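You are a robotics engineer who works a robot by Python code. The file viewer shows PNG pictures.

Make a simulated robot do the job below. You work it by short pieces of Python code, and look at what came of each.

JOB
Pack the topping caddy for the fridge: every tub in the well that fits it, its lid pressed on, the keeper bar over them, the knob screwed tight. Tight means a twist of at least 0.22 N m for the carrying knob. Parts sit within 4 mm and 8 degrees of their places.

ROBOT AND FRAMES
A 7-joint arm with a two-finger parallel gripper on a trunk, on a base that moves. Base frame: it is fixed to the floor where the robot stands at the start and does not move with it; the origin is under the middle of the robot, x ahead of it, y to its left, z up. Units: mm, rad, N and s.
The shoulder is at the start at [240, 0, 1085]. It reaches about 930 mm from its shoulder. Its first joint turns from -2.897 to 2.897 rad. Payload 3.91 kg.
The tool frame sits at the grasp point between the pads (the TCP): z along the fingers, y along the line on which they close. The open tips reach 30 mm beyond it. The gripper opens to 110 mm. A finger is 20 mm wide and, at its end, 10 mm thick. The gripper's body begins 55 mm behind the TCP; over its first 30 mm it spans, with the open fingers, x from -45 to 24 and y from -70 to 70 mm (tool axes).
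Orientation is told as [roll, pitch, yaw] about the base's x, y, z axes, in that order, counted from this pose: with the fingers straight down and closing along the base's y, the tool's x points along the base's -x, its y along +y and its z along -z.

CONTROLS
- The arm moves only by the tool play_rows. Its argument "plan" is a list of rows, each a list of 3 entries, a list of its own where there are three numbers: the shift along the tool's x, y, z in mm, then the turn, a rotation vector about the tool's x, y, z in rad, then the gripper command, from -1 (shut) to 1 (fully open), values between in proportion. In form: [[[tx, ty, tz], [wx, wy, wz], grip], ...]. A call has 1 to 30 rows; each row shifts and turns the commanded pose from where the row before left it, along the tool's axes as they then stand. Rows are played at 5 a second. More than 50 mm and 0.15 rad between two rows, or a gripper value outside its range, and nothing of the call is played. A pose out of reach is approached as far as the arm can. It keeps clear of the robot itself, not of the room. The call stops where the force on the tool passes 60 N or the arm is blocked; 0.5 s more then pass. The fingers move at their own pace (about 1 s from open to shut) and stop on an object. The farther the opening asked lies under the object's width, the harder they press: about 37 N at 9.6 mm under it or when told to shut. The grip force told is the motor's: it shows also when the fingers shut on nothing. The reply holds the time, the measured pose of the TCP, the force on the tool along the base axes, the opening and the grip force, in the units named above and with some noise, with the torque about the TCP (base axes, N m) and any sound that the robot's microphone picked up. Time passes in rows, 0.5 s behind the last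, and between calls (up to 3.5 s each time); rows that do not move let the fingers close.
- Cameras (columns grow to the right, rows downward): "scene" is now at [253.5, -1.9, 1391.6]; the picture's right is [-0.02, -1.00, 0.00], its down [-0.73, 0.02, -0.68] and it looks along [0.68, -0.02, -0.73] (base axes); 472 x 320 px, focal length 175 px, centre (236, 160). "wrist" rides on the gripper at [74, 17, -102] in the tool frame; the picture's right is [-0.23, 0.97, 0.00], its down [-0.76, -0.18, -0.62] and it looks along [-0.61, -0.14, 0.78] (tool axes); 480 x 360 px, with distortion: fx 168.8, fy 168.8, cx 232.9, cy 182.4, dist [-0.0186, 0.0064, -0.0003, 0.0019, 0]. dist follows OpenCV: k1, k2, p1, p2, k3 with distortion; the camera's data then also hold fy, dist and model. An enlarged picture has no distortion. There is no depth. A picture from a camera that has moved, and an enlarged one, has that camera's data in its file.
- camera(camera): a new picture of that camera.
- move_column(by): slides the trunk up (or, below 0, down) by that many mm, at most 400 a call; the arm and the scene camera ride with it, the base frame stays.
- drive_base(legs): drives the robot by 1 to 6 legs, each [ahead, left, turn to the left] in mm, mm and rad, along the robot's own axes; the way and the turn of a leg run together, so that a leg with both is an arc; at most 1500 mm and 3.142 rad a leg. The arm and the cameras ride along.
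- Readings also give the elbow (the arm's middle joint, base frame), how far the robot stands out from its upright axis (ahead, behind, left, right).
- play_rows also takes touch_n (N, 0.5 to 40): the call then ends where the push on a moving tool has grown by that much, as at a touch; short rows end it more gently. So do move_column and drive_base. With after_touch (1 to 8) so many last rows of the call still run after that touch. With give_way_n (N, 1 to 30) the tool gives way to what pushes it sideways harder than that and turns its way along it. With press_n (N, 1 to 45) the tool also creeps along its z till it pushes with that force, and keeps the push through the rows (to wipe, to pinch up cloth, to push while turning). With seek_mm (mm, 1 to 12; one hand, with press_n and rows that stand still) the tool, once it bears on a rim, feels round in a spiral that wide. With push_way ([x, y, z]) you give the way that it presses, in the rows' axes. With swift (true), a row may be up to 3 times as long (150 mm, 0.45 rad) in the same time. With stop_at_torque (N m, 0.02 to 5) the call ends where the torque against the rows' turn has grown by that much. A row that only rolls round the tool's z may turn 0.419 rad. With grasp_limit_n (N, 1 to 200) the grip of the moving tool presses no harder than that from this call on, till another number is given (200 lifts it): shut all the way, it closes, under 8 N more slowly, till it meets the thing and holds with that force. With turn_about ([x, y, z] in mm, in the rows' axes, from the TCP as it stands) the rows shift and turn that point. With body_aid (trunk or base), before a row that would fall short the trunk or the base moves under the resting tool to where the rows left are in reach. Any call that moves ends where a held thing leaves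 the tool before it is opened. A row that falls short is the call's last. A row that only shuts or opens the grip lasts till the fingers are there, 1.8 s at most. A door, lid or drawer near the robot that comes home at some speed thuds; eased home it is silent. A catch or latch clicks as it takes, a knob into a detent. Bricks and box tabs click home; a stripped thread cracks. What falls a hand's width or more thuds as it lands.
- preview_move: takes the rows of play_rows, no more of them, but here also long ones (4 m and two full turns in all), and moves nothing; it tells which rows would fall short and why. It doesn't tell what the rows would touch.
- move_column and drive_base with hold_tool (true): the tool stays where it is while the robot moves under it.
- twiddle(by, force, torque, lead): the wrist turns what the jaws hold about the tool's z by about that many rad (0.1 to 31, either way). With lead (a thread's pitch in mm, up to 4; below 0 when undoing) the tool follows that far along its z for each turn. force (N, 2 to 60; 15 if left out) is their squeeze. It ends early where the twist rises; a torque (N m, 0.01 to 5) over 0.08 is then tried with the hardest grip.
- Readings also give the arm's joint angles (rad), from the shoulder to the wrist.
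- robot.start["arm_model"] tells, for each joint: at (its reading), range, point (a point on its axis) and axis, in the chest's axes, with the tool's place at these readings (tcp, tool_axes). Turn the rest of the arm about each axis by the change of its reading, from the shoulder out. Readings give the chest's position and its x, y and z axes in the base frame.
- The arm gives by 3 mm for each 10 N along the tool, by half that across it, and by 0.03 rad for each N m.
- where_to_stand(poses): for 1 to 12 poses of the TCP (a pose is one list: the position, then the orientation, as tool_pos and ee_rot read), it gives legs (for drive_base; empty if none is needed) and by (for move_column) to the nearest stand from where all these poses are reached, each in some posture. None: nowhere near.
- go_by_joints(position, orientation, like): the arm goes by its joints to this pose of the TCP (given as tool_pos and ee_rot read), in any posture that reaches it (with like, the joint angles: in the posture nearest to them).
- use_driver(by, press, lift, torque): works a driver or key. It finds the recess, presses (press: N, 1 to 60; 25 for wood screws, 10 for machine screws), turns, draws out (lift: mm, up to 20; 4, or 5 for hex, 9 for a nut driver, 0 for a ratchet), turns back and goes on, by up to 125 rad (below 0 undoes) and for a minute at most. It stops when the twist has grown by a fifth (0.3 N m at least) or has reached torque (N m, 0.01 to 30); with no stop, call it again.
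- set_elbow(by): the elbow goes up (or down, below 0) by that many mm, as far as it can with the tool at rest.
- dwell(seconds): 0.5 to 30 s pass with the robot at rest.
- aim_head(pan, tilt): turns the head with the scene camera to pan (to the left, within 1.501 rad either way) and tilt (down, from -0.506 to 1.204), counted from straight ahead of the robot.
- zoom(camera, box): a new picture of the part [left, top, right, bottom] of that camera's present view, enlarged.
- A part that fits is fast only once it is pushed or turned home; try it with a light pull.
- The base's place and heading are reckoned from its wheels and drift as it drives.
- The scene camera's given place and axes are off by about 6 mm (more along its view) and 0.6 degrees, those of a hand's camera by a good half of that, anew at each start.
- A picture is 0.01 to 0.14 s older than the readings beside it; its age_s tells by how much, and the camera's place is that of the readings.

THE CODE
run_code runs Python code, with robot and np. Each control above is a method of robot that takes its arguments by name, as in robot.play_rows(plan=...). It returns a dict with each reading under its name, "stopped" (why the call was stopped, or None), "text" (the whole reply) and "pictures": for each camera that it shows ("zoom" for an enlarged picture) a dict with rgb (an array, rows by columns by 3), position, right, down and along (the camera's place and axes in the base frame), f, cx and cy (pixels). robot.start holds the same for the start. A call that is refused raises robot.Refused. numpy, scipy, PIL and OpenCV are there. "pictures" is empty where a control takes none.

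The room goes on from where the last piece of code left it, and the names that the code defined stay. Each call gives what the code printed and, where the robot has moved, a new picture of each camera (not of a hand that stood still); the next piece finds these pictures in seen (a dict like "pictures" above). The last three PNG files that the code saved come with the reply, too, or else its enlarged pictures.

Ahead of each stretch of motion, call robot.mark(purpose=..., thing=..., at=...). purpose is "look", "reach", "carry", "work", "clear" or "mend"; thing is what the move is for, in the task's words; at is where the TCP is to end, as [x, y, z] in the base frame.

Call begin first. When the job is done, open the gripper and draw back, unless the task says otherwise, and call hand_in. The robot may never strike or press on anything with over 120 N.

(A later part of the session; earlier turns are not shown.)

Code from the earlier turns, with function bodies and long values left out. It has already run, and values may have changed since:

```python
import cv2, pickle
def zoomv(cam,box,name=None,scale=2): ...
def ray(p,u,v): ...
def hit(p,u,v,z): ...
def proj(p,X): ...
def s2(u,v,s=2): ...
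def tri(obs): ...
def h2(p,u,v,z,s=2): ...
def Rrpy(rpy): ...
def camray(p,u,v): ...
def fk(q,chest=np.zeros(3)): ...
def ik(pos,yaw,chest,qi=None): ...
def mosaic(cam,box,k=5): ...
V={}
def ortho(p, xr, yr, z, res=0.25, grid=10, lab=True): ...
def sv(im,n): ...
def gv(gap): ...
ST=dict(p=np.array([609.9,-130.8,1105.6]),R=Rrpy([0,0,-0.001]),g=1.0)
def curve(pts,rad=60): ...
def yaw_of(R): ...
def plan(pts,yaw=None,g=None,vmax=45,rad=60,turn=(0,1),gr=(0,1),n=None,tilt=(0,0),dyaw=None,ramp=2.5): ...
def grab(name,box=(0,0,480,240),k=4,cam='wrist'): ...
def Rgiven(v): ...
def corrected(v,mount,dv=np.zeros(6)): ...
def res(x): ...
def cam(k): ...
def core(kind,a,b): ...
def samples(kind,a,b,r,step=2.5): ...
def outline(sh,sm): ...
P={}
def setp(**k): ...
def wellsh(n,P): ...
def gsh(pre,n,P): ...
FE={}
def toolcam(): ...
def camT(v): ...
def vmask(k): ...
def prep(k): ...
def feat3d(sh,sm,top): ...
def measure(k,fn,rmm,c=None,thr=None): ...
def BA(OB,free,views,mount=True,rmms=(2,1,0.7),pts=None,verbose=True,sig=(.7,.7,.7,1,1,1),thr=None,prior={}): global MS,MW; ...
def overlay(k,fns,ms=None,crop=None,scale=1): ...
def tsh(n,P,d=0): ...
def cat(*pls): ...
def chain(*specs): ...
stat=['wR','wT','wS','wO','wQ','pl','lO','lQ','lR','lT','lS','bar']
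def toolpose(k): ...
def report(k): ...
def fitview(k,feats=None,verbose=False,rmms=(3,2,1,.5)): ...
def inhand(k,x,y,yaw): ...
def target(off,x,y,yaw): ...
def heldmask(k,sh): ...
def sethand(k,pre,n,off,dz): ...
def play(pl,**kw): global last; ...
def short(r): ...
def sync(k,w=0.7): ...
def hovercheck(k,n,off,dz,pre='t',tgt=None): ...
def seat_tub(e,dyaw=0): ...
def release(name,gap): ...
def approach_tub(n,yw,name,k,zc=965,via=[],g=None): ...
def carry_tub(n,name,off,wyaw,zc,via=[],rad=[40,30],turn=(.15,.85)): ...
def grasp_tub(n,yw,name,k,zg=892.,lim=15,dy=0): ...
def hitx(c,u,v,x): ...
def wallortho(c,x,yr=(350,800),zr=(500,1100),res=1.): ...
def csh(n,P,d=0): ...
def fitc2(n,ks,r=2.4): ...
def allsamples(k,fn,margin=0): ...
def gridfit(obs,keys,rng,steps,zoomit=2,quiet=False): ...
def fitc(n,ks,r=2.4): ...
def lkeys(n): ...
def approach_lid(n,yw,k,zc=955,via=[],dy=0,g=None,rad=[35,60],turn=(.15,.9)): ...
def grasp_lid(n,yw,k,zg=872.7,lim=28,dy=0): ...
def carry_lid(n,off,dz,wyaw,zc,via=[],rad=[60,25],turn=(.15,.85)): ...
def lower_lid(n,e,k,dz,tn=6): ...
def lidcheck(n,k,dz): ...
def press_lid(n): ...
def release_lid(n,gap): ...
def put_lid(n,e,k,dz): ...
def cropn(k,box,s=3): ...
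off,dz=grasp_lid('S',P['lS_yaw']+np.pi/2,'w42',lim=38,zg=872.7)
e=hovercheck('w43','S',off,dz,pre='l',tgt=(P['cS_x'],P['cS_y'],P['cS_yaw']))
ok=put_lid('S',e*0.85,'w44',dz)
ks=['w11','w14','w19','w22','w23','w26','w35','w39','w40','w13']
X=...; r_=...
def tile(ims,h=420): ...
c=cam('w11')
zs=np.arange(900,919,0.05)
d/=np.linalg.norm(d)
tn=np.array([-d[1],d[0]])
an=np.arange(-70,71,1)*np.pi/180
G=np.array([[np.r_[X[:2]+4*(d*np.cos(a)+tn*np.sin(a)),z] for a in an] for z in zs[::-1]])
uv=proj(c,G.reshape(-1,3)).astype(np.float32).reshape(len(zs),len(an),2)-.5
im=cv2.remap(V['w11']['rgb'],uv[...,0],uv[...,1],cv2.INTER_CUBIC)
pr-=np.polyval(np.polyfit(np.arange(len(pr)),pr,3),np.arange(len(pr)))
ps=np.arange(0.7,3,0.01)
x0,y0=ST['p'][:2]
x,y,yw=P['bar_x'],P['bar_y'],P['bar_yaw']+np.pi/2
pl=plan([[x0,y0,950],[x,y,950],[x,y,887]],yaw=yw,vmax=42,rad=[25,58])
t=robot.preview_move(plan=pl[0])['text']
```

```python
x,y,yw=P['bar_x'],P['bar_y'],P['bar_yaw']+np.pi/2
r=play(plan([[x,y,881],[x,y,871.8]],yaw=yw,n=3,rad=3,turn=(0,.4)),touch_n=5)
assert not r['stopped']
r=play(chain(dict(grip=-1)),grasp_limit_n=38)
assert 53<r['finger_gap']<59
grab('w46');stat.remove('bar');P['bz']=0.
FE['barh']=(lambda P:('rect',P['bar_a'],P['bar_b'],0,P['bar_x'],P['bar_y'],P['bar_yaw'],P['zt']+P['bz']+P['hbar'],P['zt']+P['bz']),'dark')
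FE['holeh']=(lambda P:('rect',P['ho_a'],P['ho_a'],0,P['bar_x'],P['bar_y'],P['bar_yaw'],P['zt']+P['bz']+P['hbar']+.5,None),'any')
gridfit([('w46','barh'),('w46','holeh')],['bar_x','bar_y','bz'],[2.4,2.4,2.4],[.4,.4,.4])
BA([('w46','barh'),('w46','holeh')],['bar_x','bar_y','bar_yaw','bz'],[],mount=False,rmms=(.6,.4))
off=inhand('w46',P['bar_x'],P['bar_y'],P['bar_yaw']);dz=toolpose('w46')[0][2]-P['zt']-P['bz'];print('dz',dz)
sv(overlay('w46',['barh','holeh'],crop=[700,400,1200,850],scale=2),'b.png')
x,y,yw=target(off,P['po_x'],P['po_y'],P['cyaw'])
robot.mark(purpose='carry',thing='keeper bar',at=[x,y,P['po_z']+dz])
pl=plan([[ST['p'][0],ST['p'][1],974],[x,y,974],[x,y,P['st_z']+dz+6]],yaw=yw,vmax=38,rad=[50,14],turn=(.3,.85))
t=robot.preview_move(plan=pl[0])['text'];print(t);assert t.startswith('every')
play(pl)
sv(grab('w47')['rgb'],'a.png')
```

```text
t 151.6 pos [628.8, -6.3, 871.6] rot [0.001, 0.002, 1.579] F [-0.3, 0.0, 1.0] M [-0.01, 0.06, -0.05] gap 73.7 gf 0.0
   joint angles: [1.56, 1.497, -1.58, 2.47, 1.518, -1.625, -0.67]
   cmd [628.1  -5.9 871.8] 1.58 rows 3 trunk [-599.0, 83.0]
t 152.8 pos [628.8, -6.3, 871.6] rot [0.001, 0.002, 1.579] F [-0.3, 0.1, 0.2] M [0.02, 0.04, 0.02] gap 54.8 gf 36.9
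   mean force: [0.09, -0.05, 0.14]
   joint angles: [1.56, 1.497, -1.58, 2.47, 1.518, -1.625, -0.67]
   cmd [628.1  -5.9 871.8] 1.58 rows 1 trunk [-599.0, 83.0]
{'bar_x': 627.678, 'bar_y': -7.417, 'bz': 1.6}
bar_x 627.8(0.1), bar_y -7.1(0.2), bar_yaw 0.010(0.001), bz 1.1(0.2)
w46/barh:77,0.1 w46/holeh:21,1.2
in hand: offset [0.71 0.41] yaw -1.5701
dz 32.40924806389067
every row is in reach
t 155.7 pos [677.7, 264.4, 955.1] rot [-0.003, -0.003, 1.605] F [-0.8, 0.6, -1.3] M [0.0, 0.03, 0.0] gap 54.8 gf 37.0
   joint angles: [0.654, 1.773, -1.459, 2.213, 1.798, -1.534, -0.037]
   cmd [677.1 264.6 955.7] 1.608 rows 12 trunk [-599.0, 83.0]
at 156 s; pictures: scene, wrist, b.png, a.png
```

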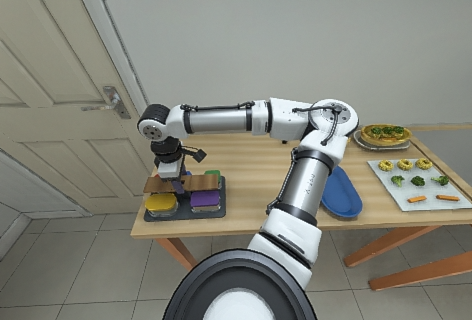

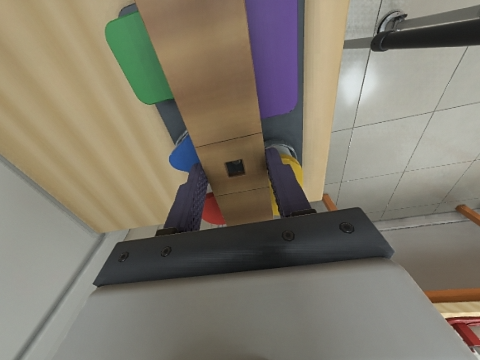

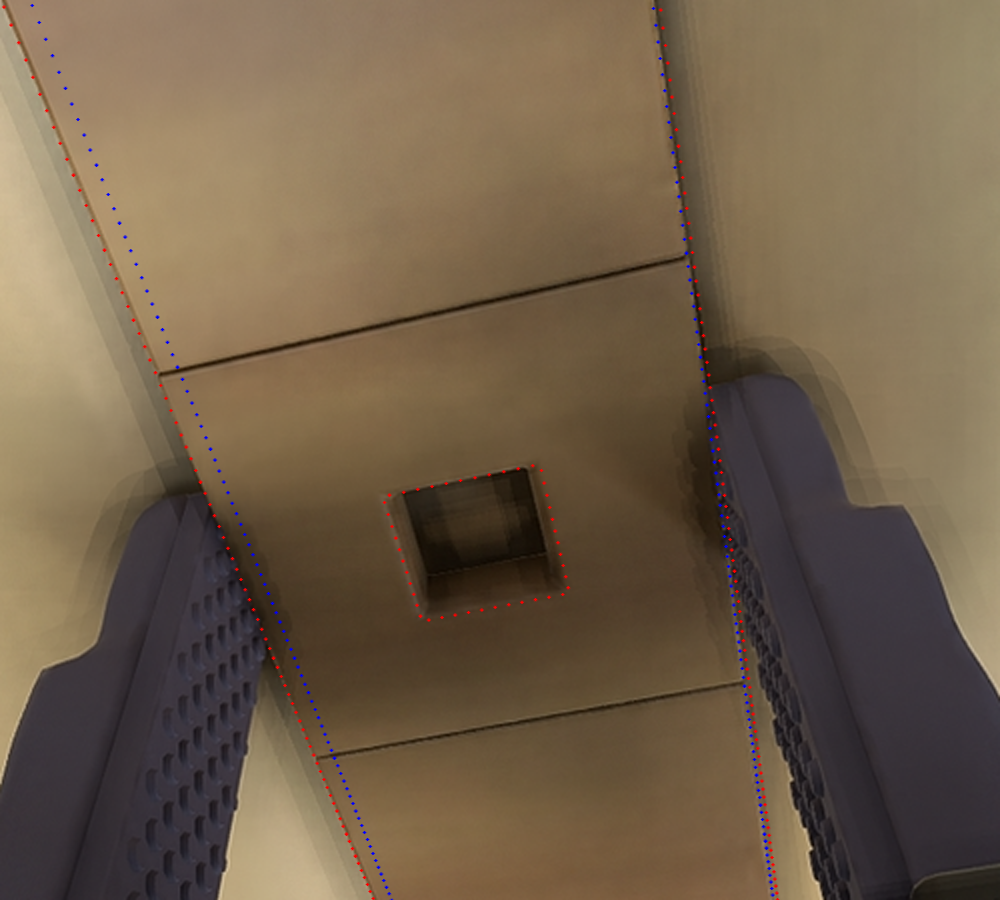

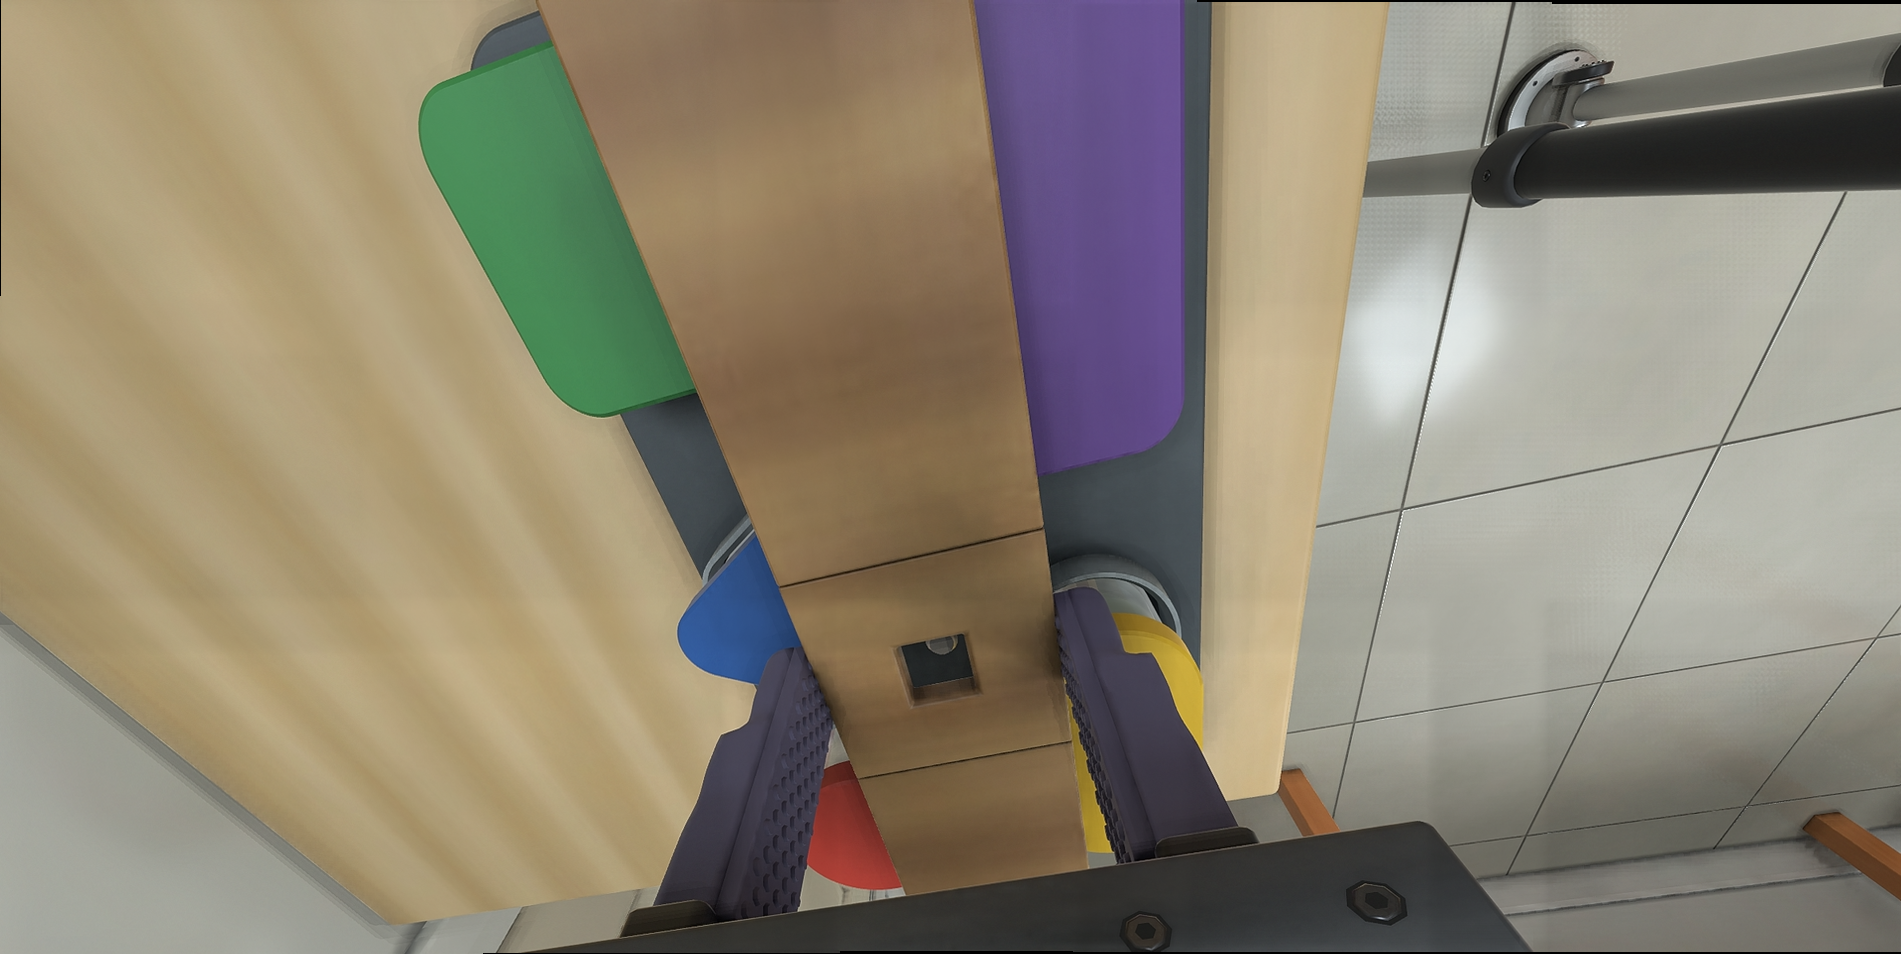

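```python
ct=camT(V['w47'])
for zz in(24.6,25.5,26.4):
    q=np.array([hit(ct,u,v,zz) for u,v in[(780,587),(1043,527),(859,778),(1070,742)]]);print(zz,q[:,:2].round(1).tolist(),'centre',q.mean(0).round(2))
setp(mS_x=P['cS_x']+.66,mS_y=P['cS_y']-.26,mQ_x=P['cQ_x']+.16,mQ_y=P['cQ_y']+.2,mT_x=P['cT_x'],mT_y=P['cT_y']-.66,mT_yaw=P['cT_yaw'],mS_yaw=P['cS_yaw'])
for n in'RTSOQ': P['m%s_z'%n]=883.3
V['w47']['hide']=[[(530,0),(980,0),(1092,900),(900,900)]]
fitview('w47',['pl','wO','wT','mS','mQ','mT','mO','mR'],verbose=True,rmms=(2,1,.5))
p,R=toolpose('w47');print(p)
print('stud in tool frame',R.T@(np.array([P['po_x'],P['po_y'],P['st_z']])-p),'boss',R.T@(np.array([P['po_x'],P['po_y'],901])-p),'yaw err',yaw_of(R)+off[1]-P['cyaw'])
sv(overlay('w47',['stud','mS','mQ','mT','mO','mR','pl'],crop=[400,0,1300,900],scale=1.4),'a.png')
sv(overlay('w47',['stud'],crop=[880,600,1000,720],scale=7),'b.png')
```

```text
24.6 [[27.8, -27.1], [28.1, 27.8], [-27.9, -27.0], [-28.2, 27.3]] centre [-0.04  0.26 24.6 ]
25.5 [[27.4, -27.4], [27.7, 27.8], [-28.6, -27.3], [-29.0, 27.4]] centre [-0.63  0.13 25.5 ]
26.4 [[27.0, -27.7], [27.3, 27.9], [-29.4, -27.7], [-29.8, 27.5]] centre [-1.22e+00  1.00e-02  2.64e+01]

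w47 [-1.    0.69  0.69  2.32 -3.42 -0.62]
w47/pl:99,0.3 w47/wO:16,0.5 w47/wT:8,0.8 w47/mS:42,0.3 w47/mQ:40,0.6 w47/mT:20,0.8
w47 vision-cmd [ 0.4 -0.4 -1. ] [ 5.4 -5.2 -5.2] read-cmd [ 0.6 -0.2 -0.6] [ 3.1 -2.9 -3.4]
[677.42379481 264.15054874 954.69537415]
stud in tool frame [-0.95196405  0.96433309 37.43100172] boss [-0.86643129  1.0513     53.69581928] yaw err -0.005163963107683238
at 156 s; pictures: a.png, b.png
```

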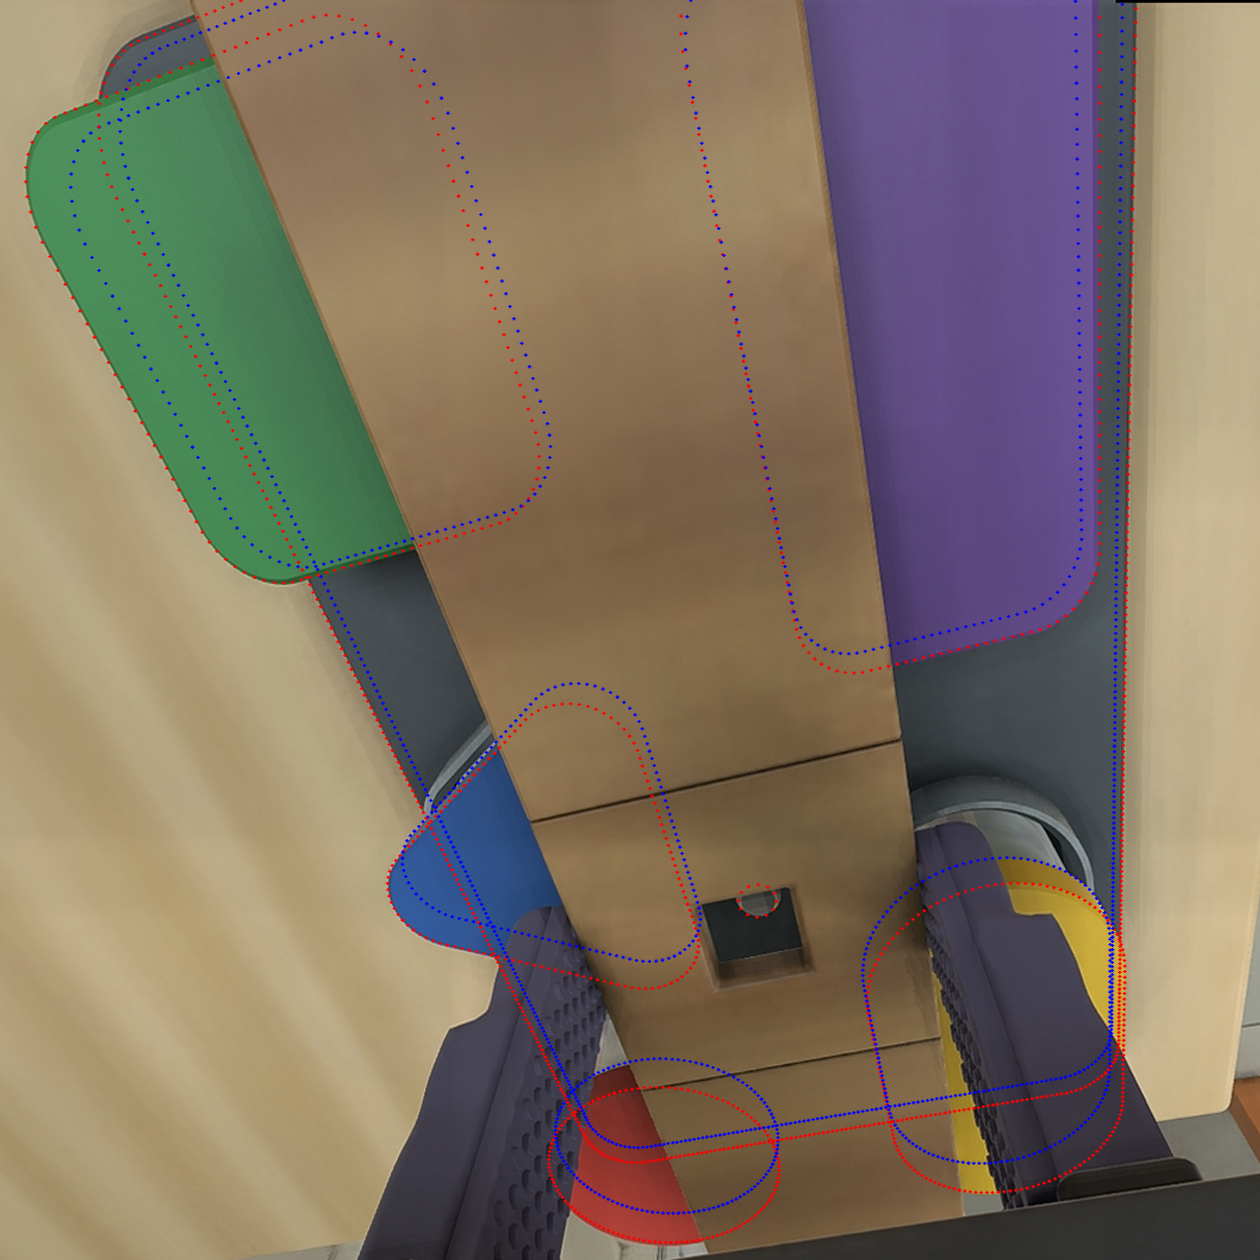

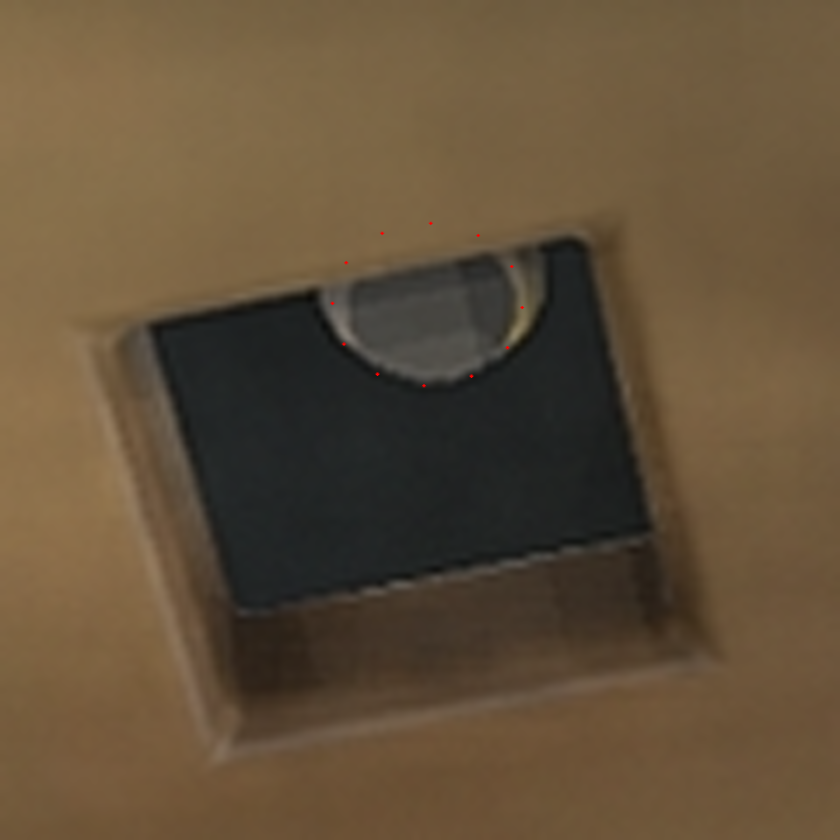

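```python
x,y=ST['p'][:2]+[-0.7,0.7]
r=play(plan([[x,y,950],[x,y,925]],yaw=yaw_of(ST['R'])+0.004,n=5,rad=2,turn=(0,.3)),touch_n=7)
grab('w48');V['w48']['hide']=V['w47']['hide']
fitview('w48',['pl','wO','wT','mS','mQ','mT','mO','mR'],verbose=False,rmms=(2,1,.5))
p,R=toolpose('w48');print(p,'bar bottom',p[2]-32.7)
sv(cropn('w48',(720,480,1160,830),3),'a.png')
sv(cv2.resize(mosaic('scene',[135,160,235,228],4.7)['rgb'],None,fx=2.5,fy=2.5,interpolation=cv2.INTER_CUBIC),'b.png')
```

```text
t 157.8 pos [675.8, 265.6, 928.6] rot [-0.003, -0.003, 1.613] F [0.4, 0.1, 0.7] M [0.02, 0.0, 0.0] gap 54.8 gf 36.3
   joint angles: [0.649, 1.737, -1.515, 2.229, 1.733, -1.51, -0.033]
   stopped in row 5: the force on the tool changed by as much as was asked; the commanded pose now lies on the row's line, as far along as the tool got
   cmd [676.4 265.3 928.4] 1.612 rows 5 trunk [-603.0, 80.0]
w48 vision-cmd [ 0.2 -1.   0.5] [ 5.  -8.  -0.4] read-cmd [-0.6  0.3  0.2] [ 3.1 -2.9  0.6]
[676.53285888 264.31842408 928.92650116] bar bottom 896.2265011566657
at 158 s; pictures: scene, wrist, a.png, b.png
```

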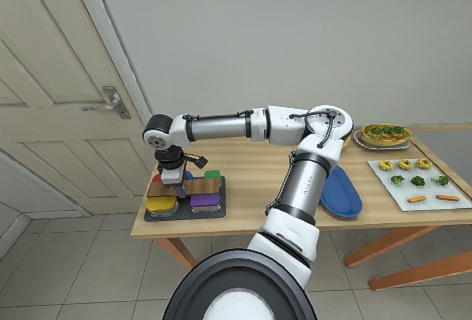

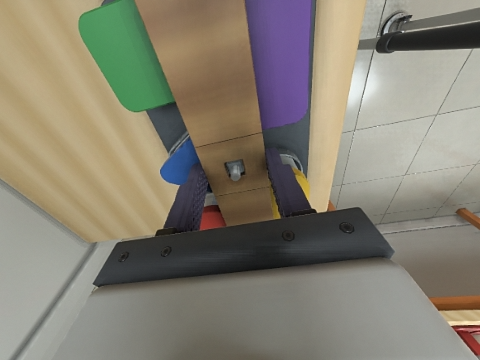

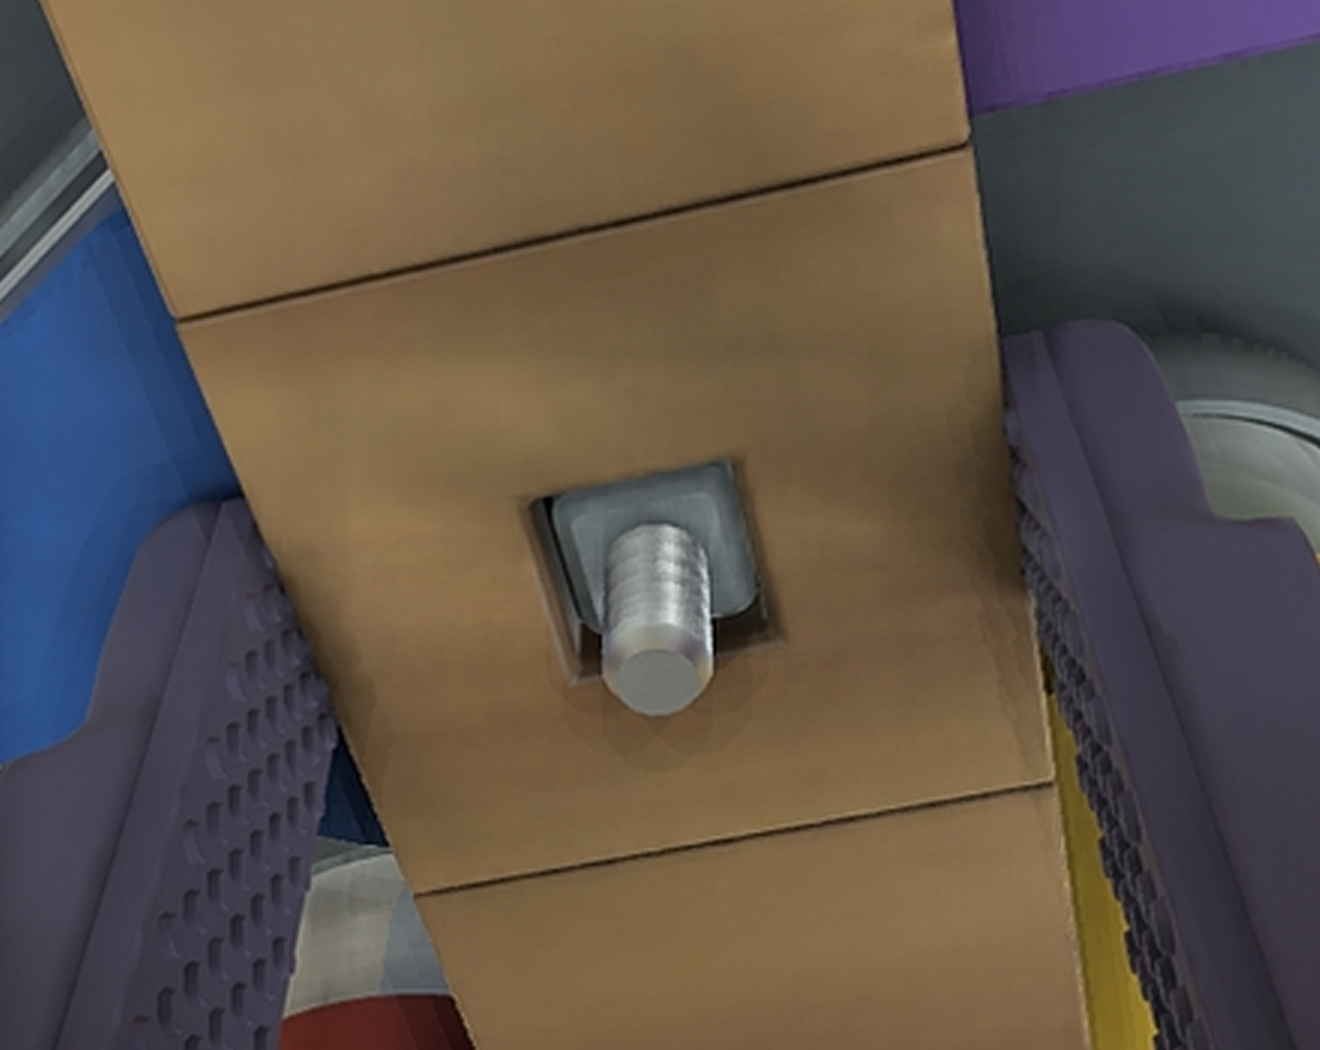

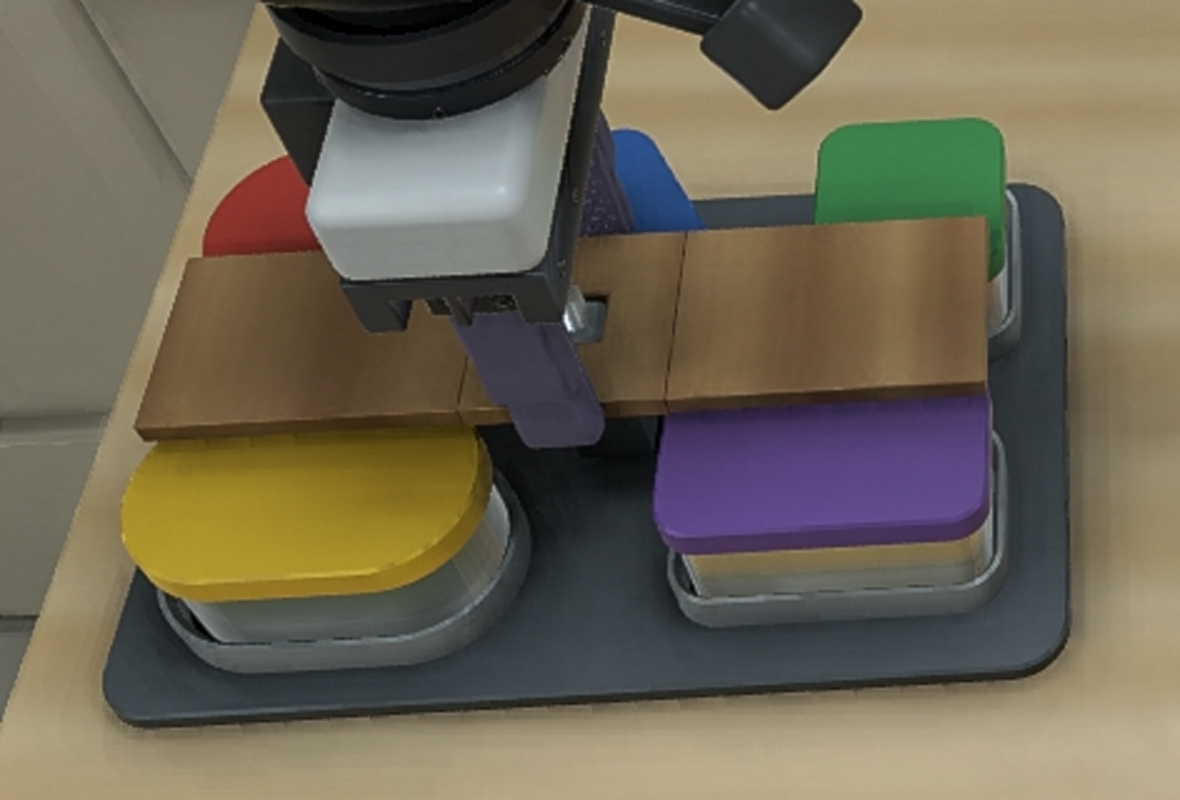

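```python
robot.mark(purpose='clear',thing='keeper bar',at=[ST['p'][0],ST['p'][1],960])
r=play(chain(dict(grip=gv(68))))
Kp=np.array([946,-128,872.])
def cropat(k,X,half,s):
    c=cam(k);u=proj(c,X)[0];h=half*c['f']/((X-c['position'])@c['along']);s=s/(2*h)
    M=np.array([[s,0,-(u[0]-h)*s],[0,s,-(u[1]-h)*s]]);n=int(2*h*s)
    im=cv2.warpAffine(V[k]['rgb'],M,(n,n),flags=cv2.INTER_CUBIC)
    return (255*(im/255.)**.6).astype(np.uint8)
sv(np.hstack([cropat(k,Kp-[0,0,10],45,600)[:598,:598] for k in('s1','w2','w17')]),'a.png')
sv(np.hstack([ortho(cam(k),(915,980),(-162,-97),878,0.11,5,lab=False) for k in('s1','w2','w17')]),'b.png')
```

```text
t 158.6 pos [675.7, 265.5, 928.5] rot [-0.003, -0.003, 1.613] F [0.1, -0.8, -0.3] M [0.0, -0.01, 0.01] gap 68.0 gf 0.1
   mean force: [0.31, 0.14, 0.1]
   joint angles: [0.649, 1.737, -1.515, 2.229, 1.733, -1.511, -0.033]
   cmd [676.4 265.3 928.4] 1.612 rows 1 trunk [-603.0, 80.0]
at 159 s; pictures: scene, wrist, a.png, b.png
```

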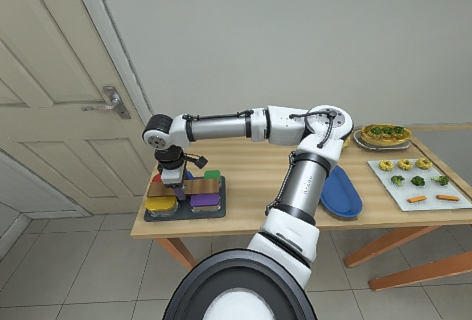

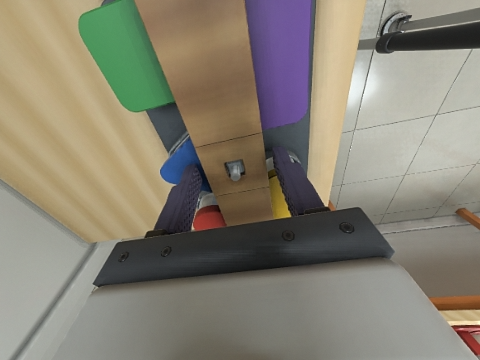

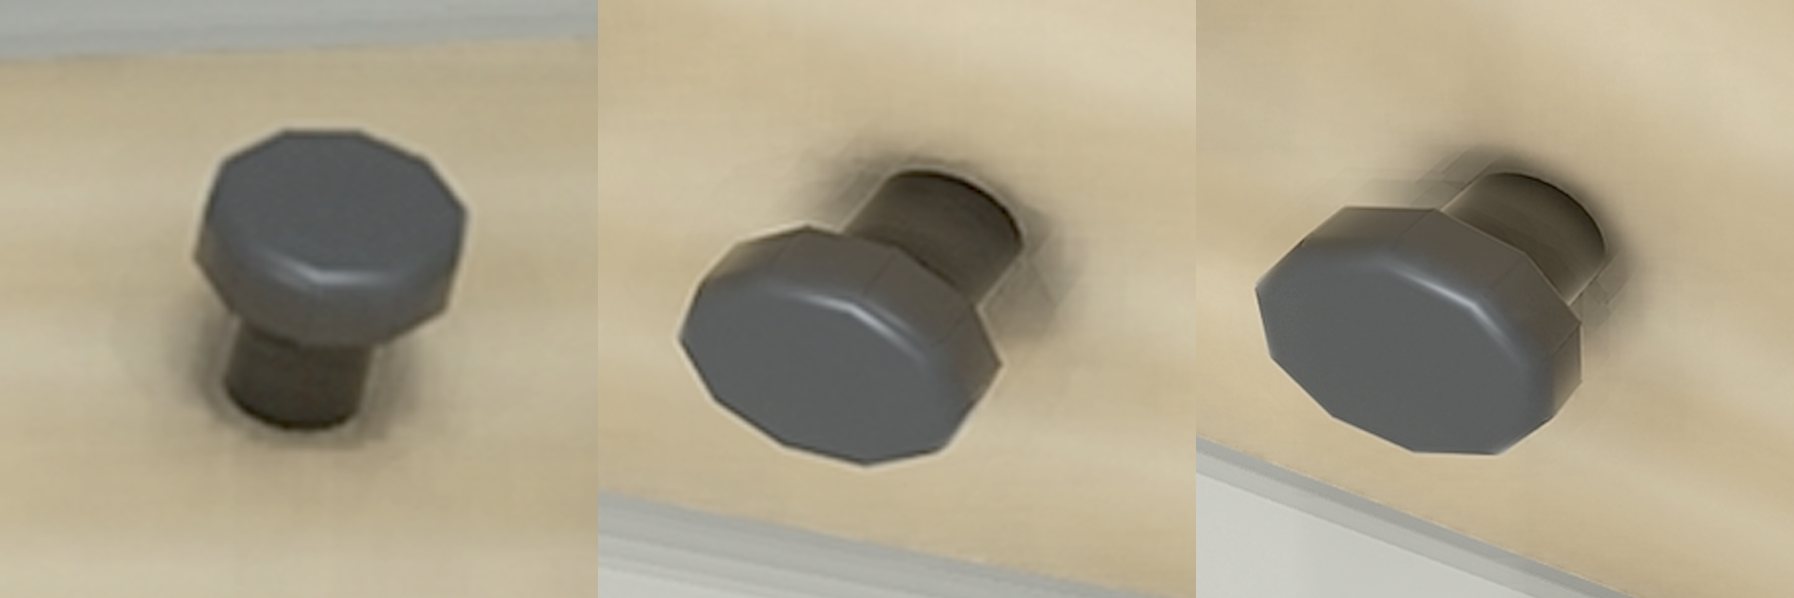

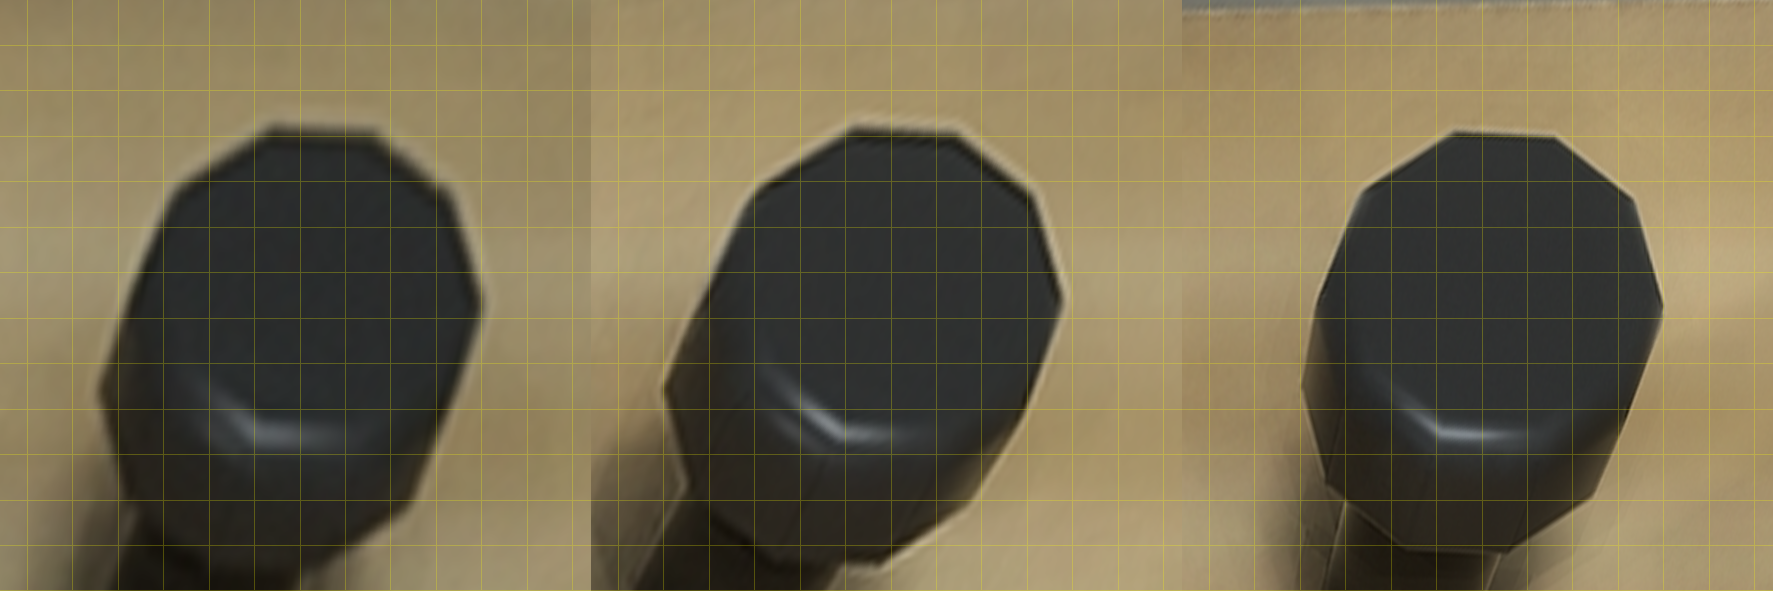

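```python
def core(kind,a,b):
    if kind=='rect': return np.array([[a,-b],[a,b],[-a,b],[-a,-b]]),np.array([0,.5,1,1.5])*np.pi
    if kind=='tri':
        an=np.array([0,2,4])*np.pi/3;return a*np.c_[np.cos(an),np.sin(an)],an+np.pi/3
    if kind=='dec':
        an=(np.arange(10)-.5)*np.pi/5;return a*np.c_[np.cos(an),np.sin(an)],an+np.pi/10
setp(k_x=947.,k_y=-131.,k_yaw=-0.045,k_a=19.2,k_z=P['zt'],k_h=39.,k_h0=26.,k_r=10.)
FE['kh']=(lambda P:('dec',P['k_a'],0,0,P['k_x'],P['k_y'],P['k_yaw'],P['k_z']+P['k_h'],P['k_z']+P['k_h0']),'dark')
FE['ks']=(lambda P:('rect',0,0,P['k_r'],P['k_x'],P['k_y'],0,P['k_z'],None),'dark_front')
obs=[(k,f) for k in('s1','w2','w17','w37','w20') for f in('kh','ks')]
BA(obs,['k_x','k_y','k_yaw','k_a','k_h','k_h0','k_r'],[],mount=False,rmms=(2,1.2,.6))
sv(tile([overlay(k,['kh','ks'],crop=True,scale=4) for k in('s1','w2','w17','w37')]),'a.png')
x,y=P['k_x'],P['k_y']
for j in range(-2,4):
    yw=P['k_yaw']+np.pi/2-j*np.pi/5
    print(round(yw,2),ik(np.array([x,y,895.]),yw,np.array([240,90,1085.]))[0].round(2),ik(np.array([676.6,265.3,965.]),yw,np.array([240,90,1085.]))[0].round(2))
```

```text
k_x 951.8(0.9), k_y -132.7(0.4), k_yaw -0.054(0.035), k_a 19.2(0.4), k_h 35.7(1.0), k_h0 24.9(0.7), k_r 13.4(0.8)
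s1/kh:26,0.2 w2/kh:30,0.1 w2/ks:7,0.3 w17/kh:31,0.3 w17/ks:10,0.8 w20/kh:7,0.1 w20/ks:9,0.4
2.77 [ 0.9   1.59 -1.56  1.1   1.58 -1.59 -2.57] [ 0.64  1.73 -1.4   2.2   1.8  -1.61 -1.2 ]
2.14 [ 0.9   1.59 -1.56  1.1   1.58 -1.59 -1.95] [ 0.64  1.73 -1.41  2.2   1.8  -1.61 -0.57]
1.52 [ 0.9   1.59 -1.56  1.1   1.58 -1.59 -1.32] [ 0.64  1.73 -1.41  2.2   1.8  -1.61  0.06]
0.89 [ 0.9   1.59 -1.56  1.1   1.58 -1.59 -0.69] [ 0.64  1.73 -1.41  2.2   1.8  -1.61  0.69]
0.26 [ 0.9   1.59 -1.56  1.1   1.58 -1.59 -0.06] [ 0.64  1.74 -1.41  2.2   1.8  -1.6   1.32]
-0.37 [ 0.9   1.59 -1.56  1.1   1.58 -1.59  0.57] [ 0.64  1.74 -1.41  2.2   1.8  -1.6   1.94]
at 159 s; pictures: none, as the robot has not moved
```

```python
ims=[overlay(k,['kh','ks'],crop=True,scale=4) for k in('s1','w2','w17','w37')]
print([i.shape for i in ims])
sv(tile(ims),'knob1.png')
```

```text
[(496, 456, 3), (552, 604, 3), (848, 988, 3), (92, 856, 3)]
at 159 s; pictures: none, as the robot has not moved
```

```python
sv(tile(ims[:3],500),'a.png')
```

```text
at 159 s; pictures: a.png
```

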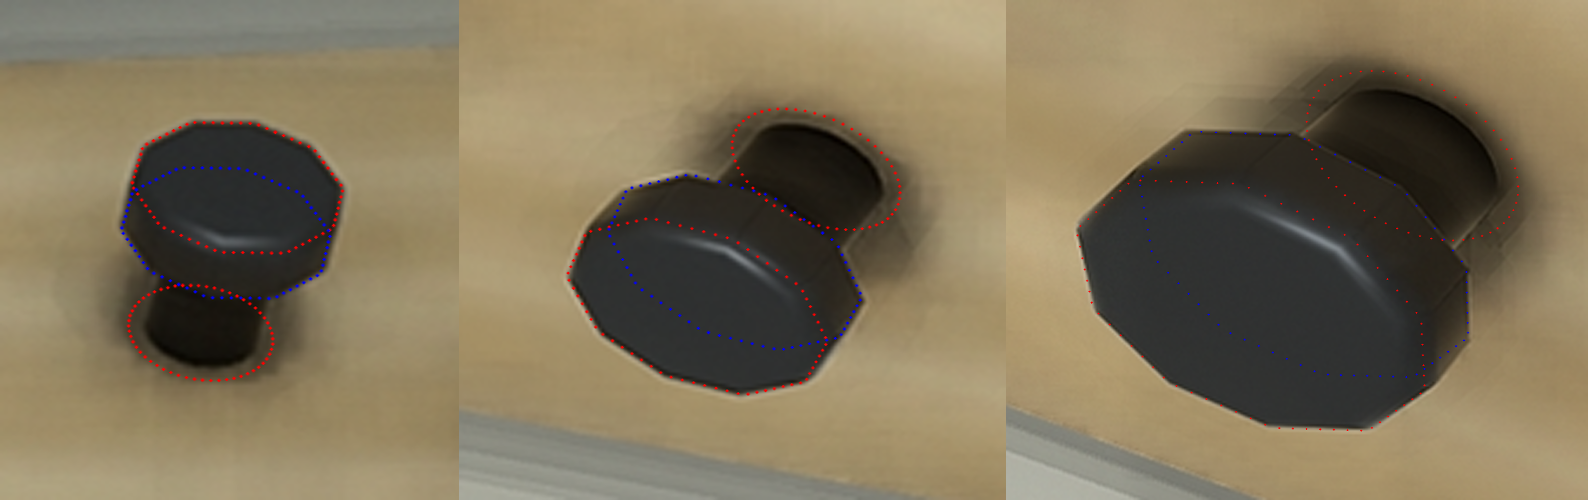

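```python
P['k_r']=10.3
BA(obs,['k_x','k_y','k_yaw','k_a','k_h','k_h0','k_r'],[],mount=False,rmms=(.8,.6))
x0,y0=ST['p'][:2];x,y,yw=P['k_x'],P['k_y'],P['k_yaw']+np.pi/2+np.pi/5
robot.mark(purpose='reach',thing='knob',at=[x,y,892])
pl=plan([[x0,y0,964],[x,y,964],[x,y,917]],yaw=yw,vmax=42,rad=[28,45],turn=(.2,.9))
t=robot.preview_move(plan=pl[0])['text'];print(t);assert t.startswith('every')
play(pl)
sv(grab('w49')['rgb'],'a.png')
BA([('w49','kh'),('w49','ks')],[],['w49'],mount=False,rmms=(3,2,1,.5),sig=(1.5,1.5,1.5,3,3,3));report('w49')
BA(obs+[('w49','kh'),('w49','ks')],['k_x','k_y','k_yaw','k_a','k_h','k_h0','k_r'],['w49'],mount=False,rmms=(.6,.4),sig=(1,1,1,2,2,2));report('w49')
sv(overlay('w49',['kh','ks'],crop=True,scale=4),'b.png')
```

```text
k_x 952.0(0.6), k_y -132.7(0.3), k_yaw -0.053(0.035), k_a 19.3(0.3), k_h 35.5(0.7), k_h0 24.7(0.5), k_r 10.6(0.5)
s1/kh:26,0.2 s1/ks:13,0.5 w2/kh:30,0.0 w2/ks:13,0.2 w17/kh:31,0.4 w17/ks:11,0.5 w20/kh:7,0.0 w20/ks:10,0.2
every row is in reach
t 162.0 pos [948.7, -133.4, 917.4] rot [0.004, 0.0, 2.147] F [-0.5, 0.2, -0.2] M [-0.01, 0.01, 0.01] gap 68.0 gf 0.0
   joint angles: [0.902, 1.607, -1.525, 1.101, 1.581, -1.632, -1.946]
   cmd [ 952.  -132.7  917. ] 2.146 rows 15 trunk [-603.0, 80.0]

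w49 [-0.87  0.36  0.04  0.39  0.48  0.22]
w49/kh:36,0.2 w49/ks:8,0.2
w49 vision-cmd [-2.4 -0.1  0. ] [-3.7  5.   0. ] read-cmd [-3.3 -0.7  0.4] [-2.2  3.4  0.6]
k_x 952.3(0.4), k_y -132.8(0.2), k_yaw -0.053(0.023), k_a 19.3(0.2), k_h 35.2(0.5), k_h0 24.5(0.5), k_r 10.8(0.3)
w49 [-0.52  0.1   0.14  0.12  0.28  0.15]
s1/kh:26,0.2 s1/ks:13,0.5 w2/kh:30,0.2 w2/ks:13,0.3 w17/kh:31,0.3 w17/ks:11,0.5 w20/kh:7,0.0 w20/ks:10,0.2 w49/kh:36,0.2 w49/ks:8,0.1
w49 vision-cmd [-2.  -0.3  0.1] [-4.   4.8 -0. ] read-cmd [-3.3 -0.7  0.4] [-2.2  3.4  0.6]
at 162 s; pictures: scene, wrist, a.png, b.png
```

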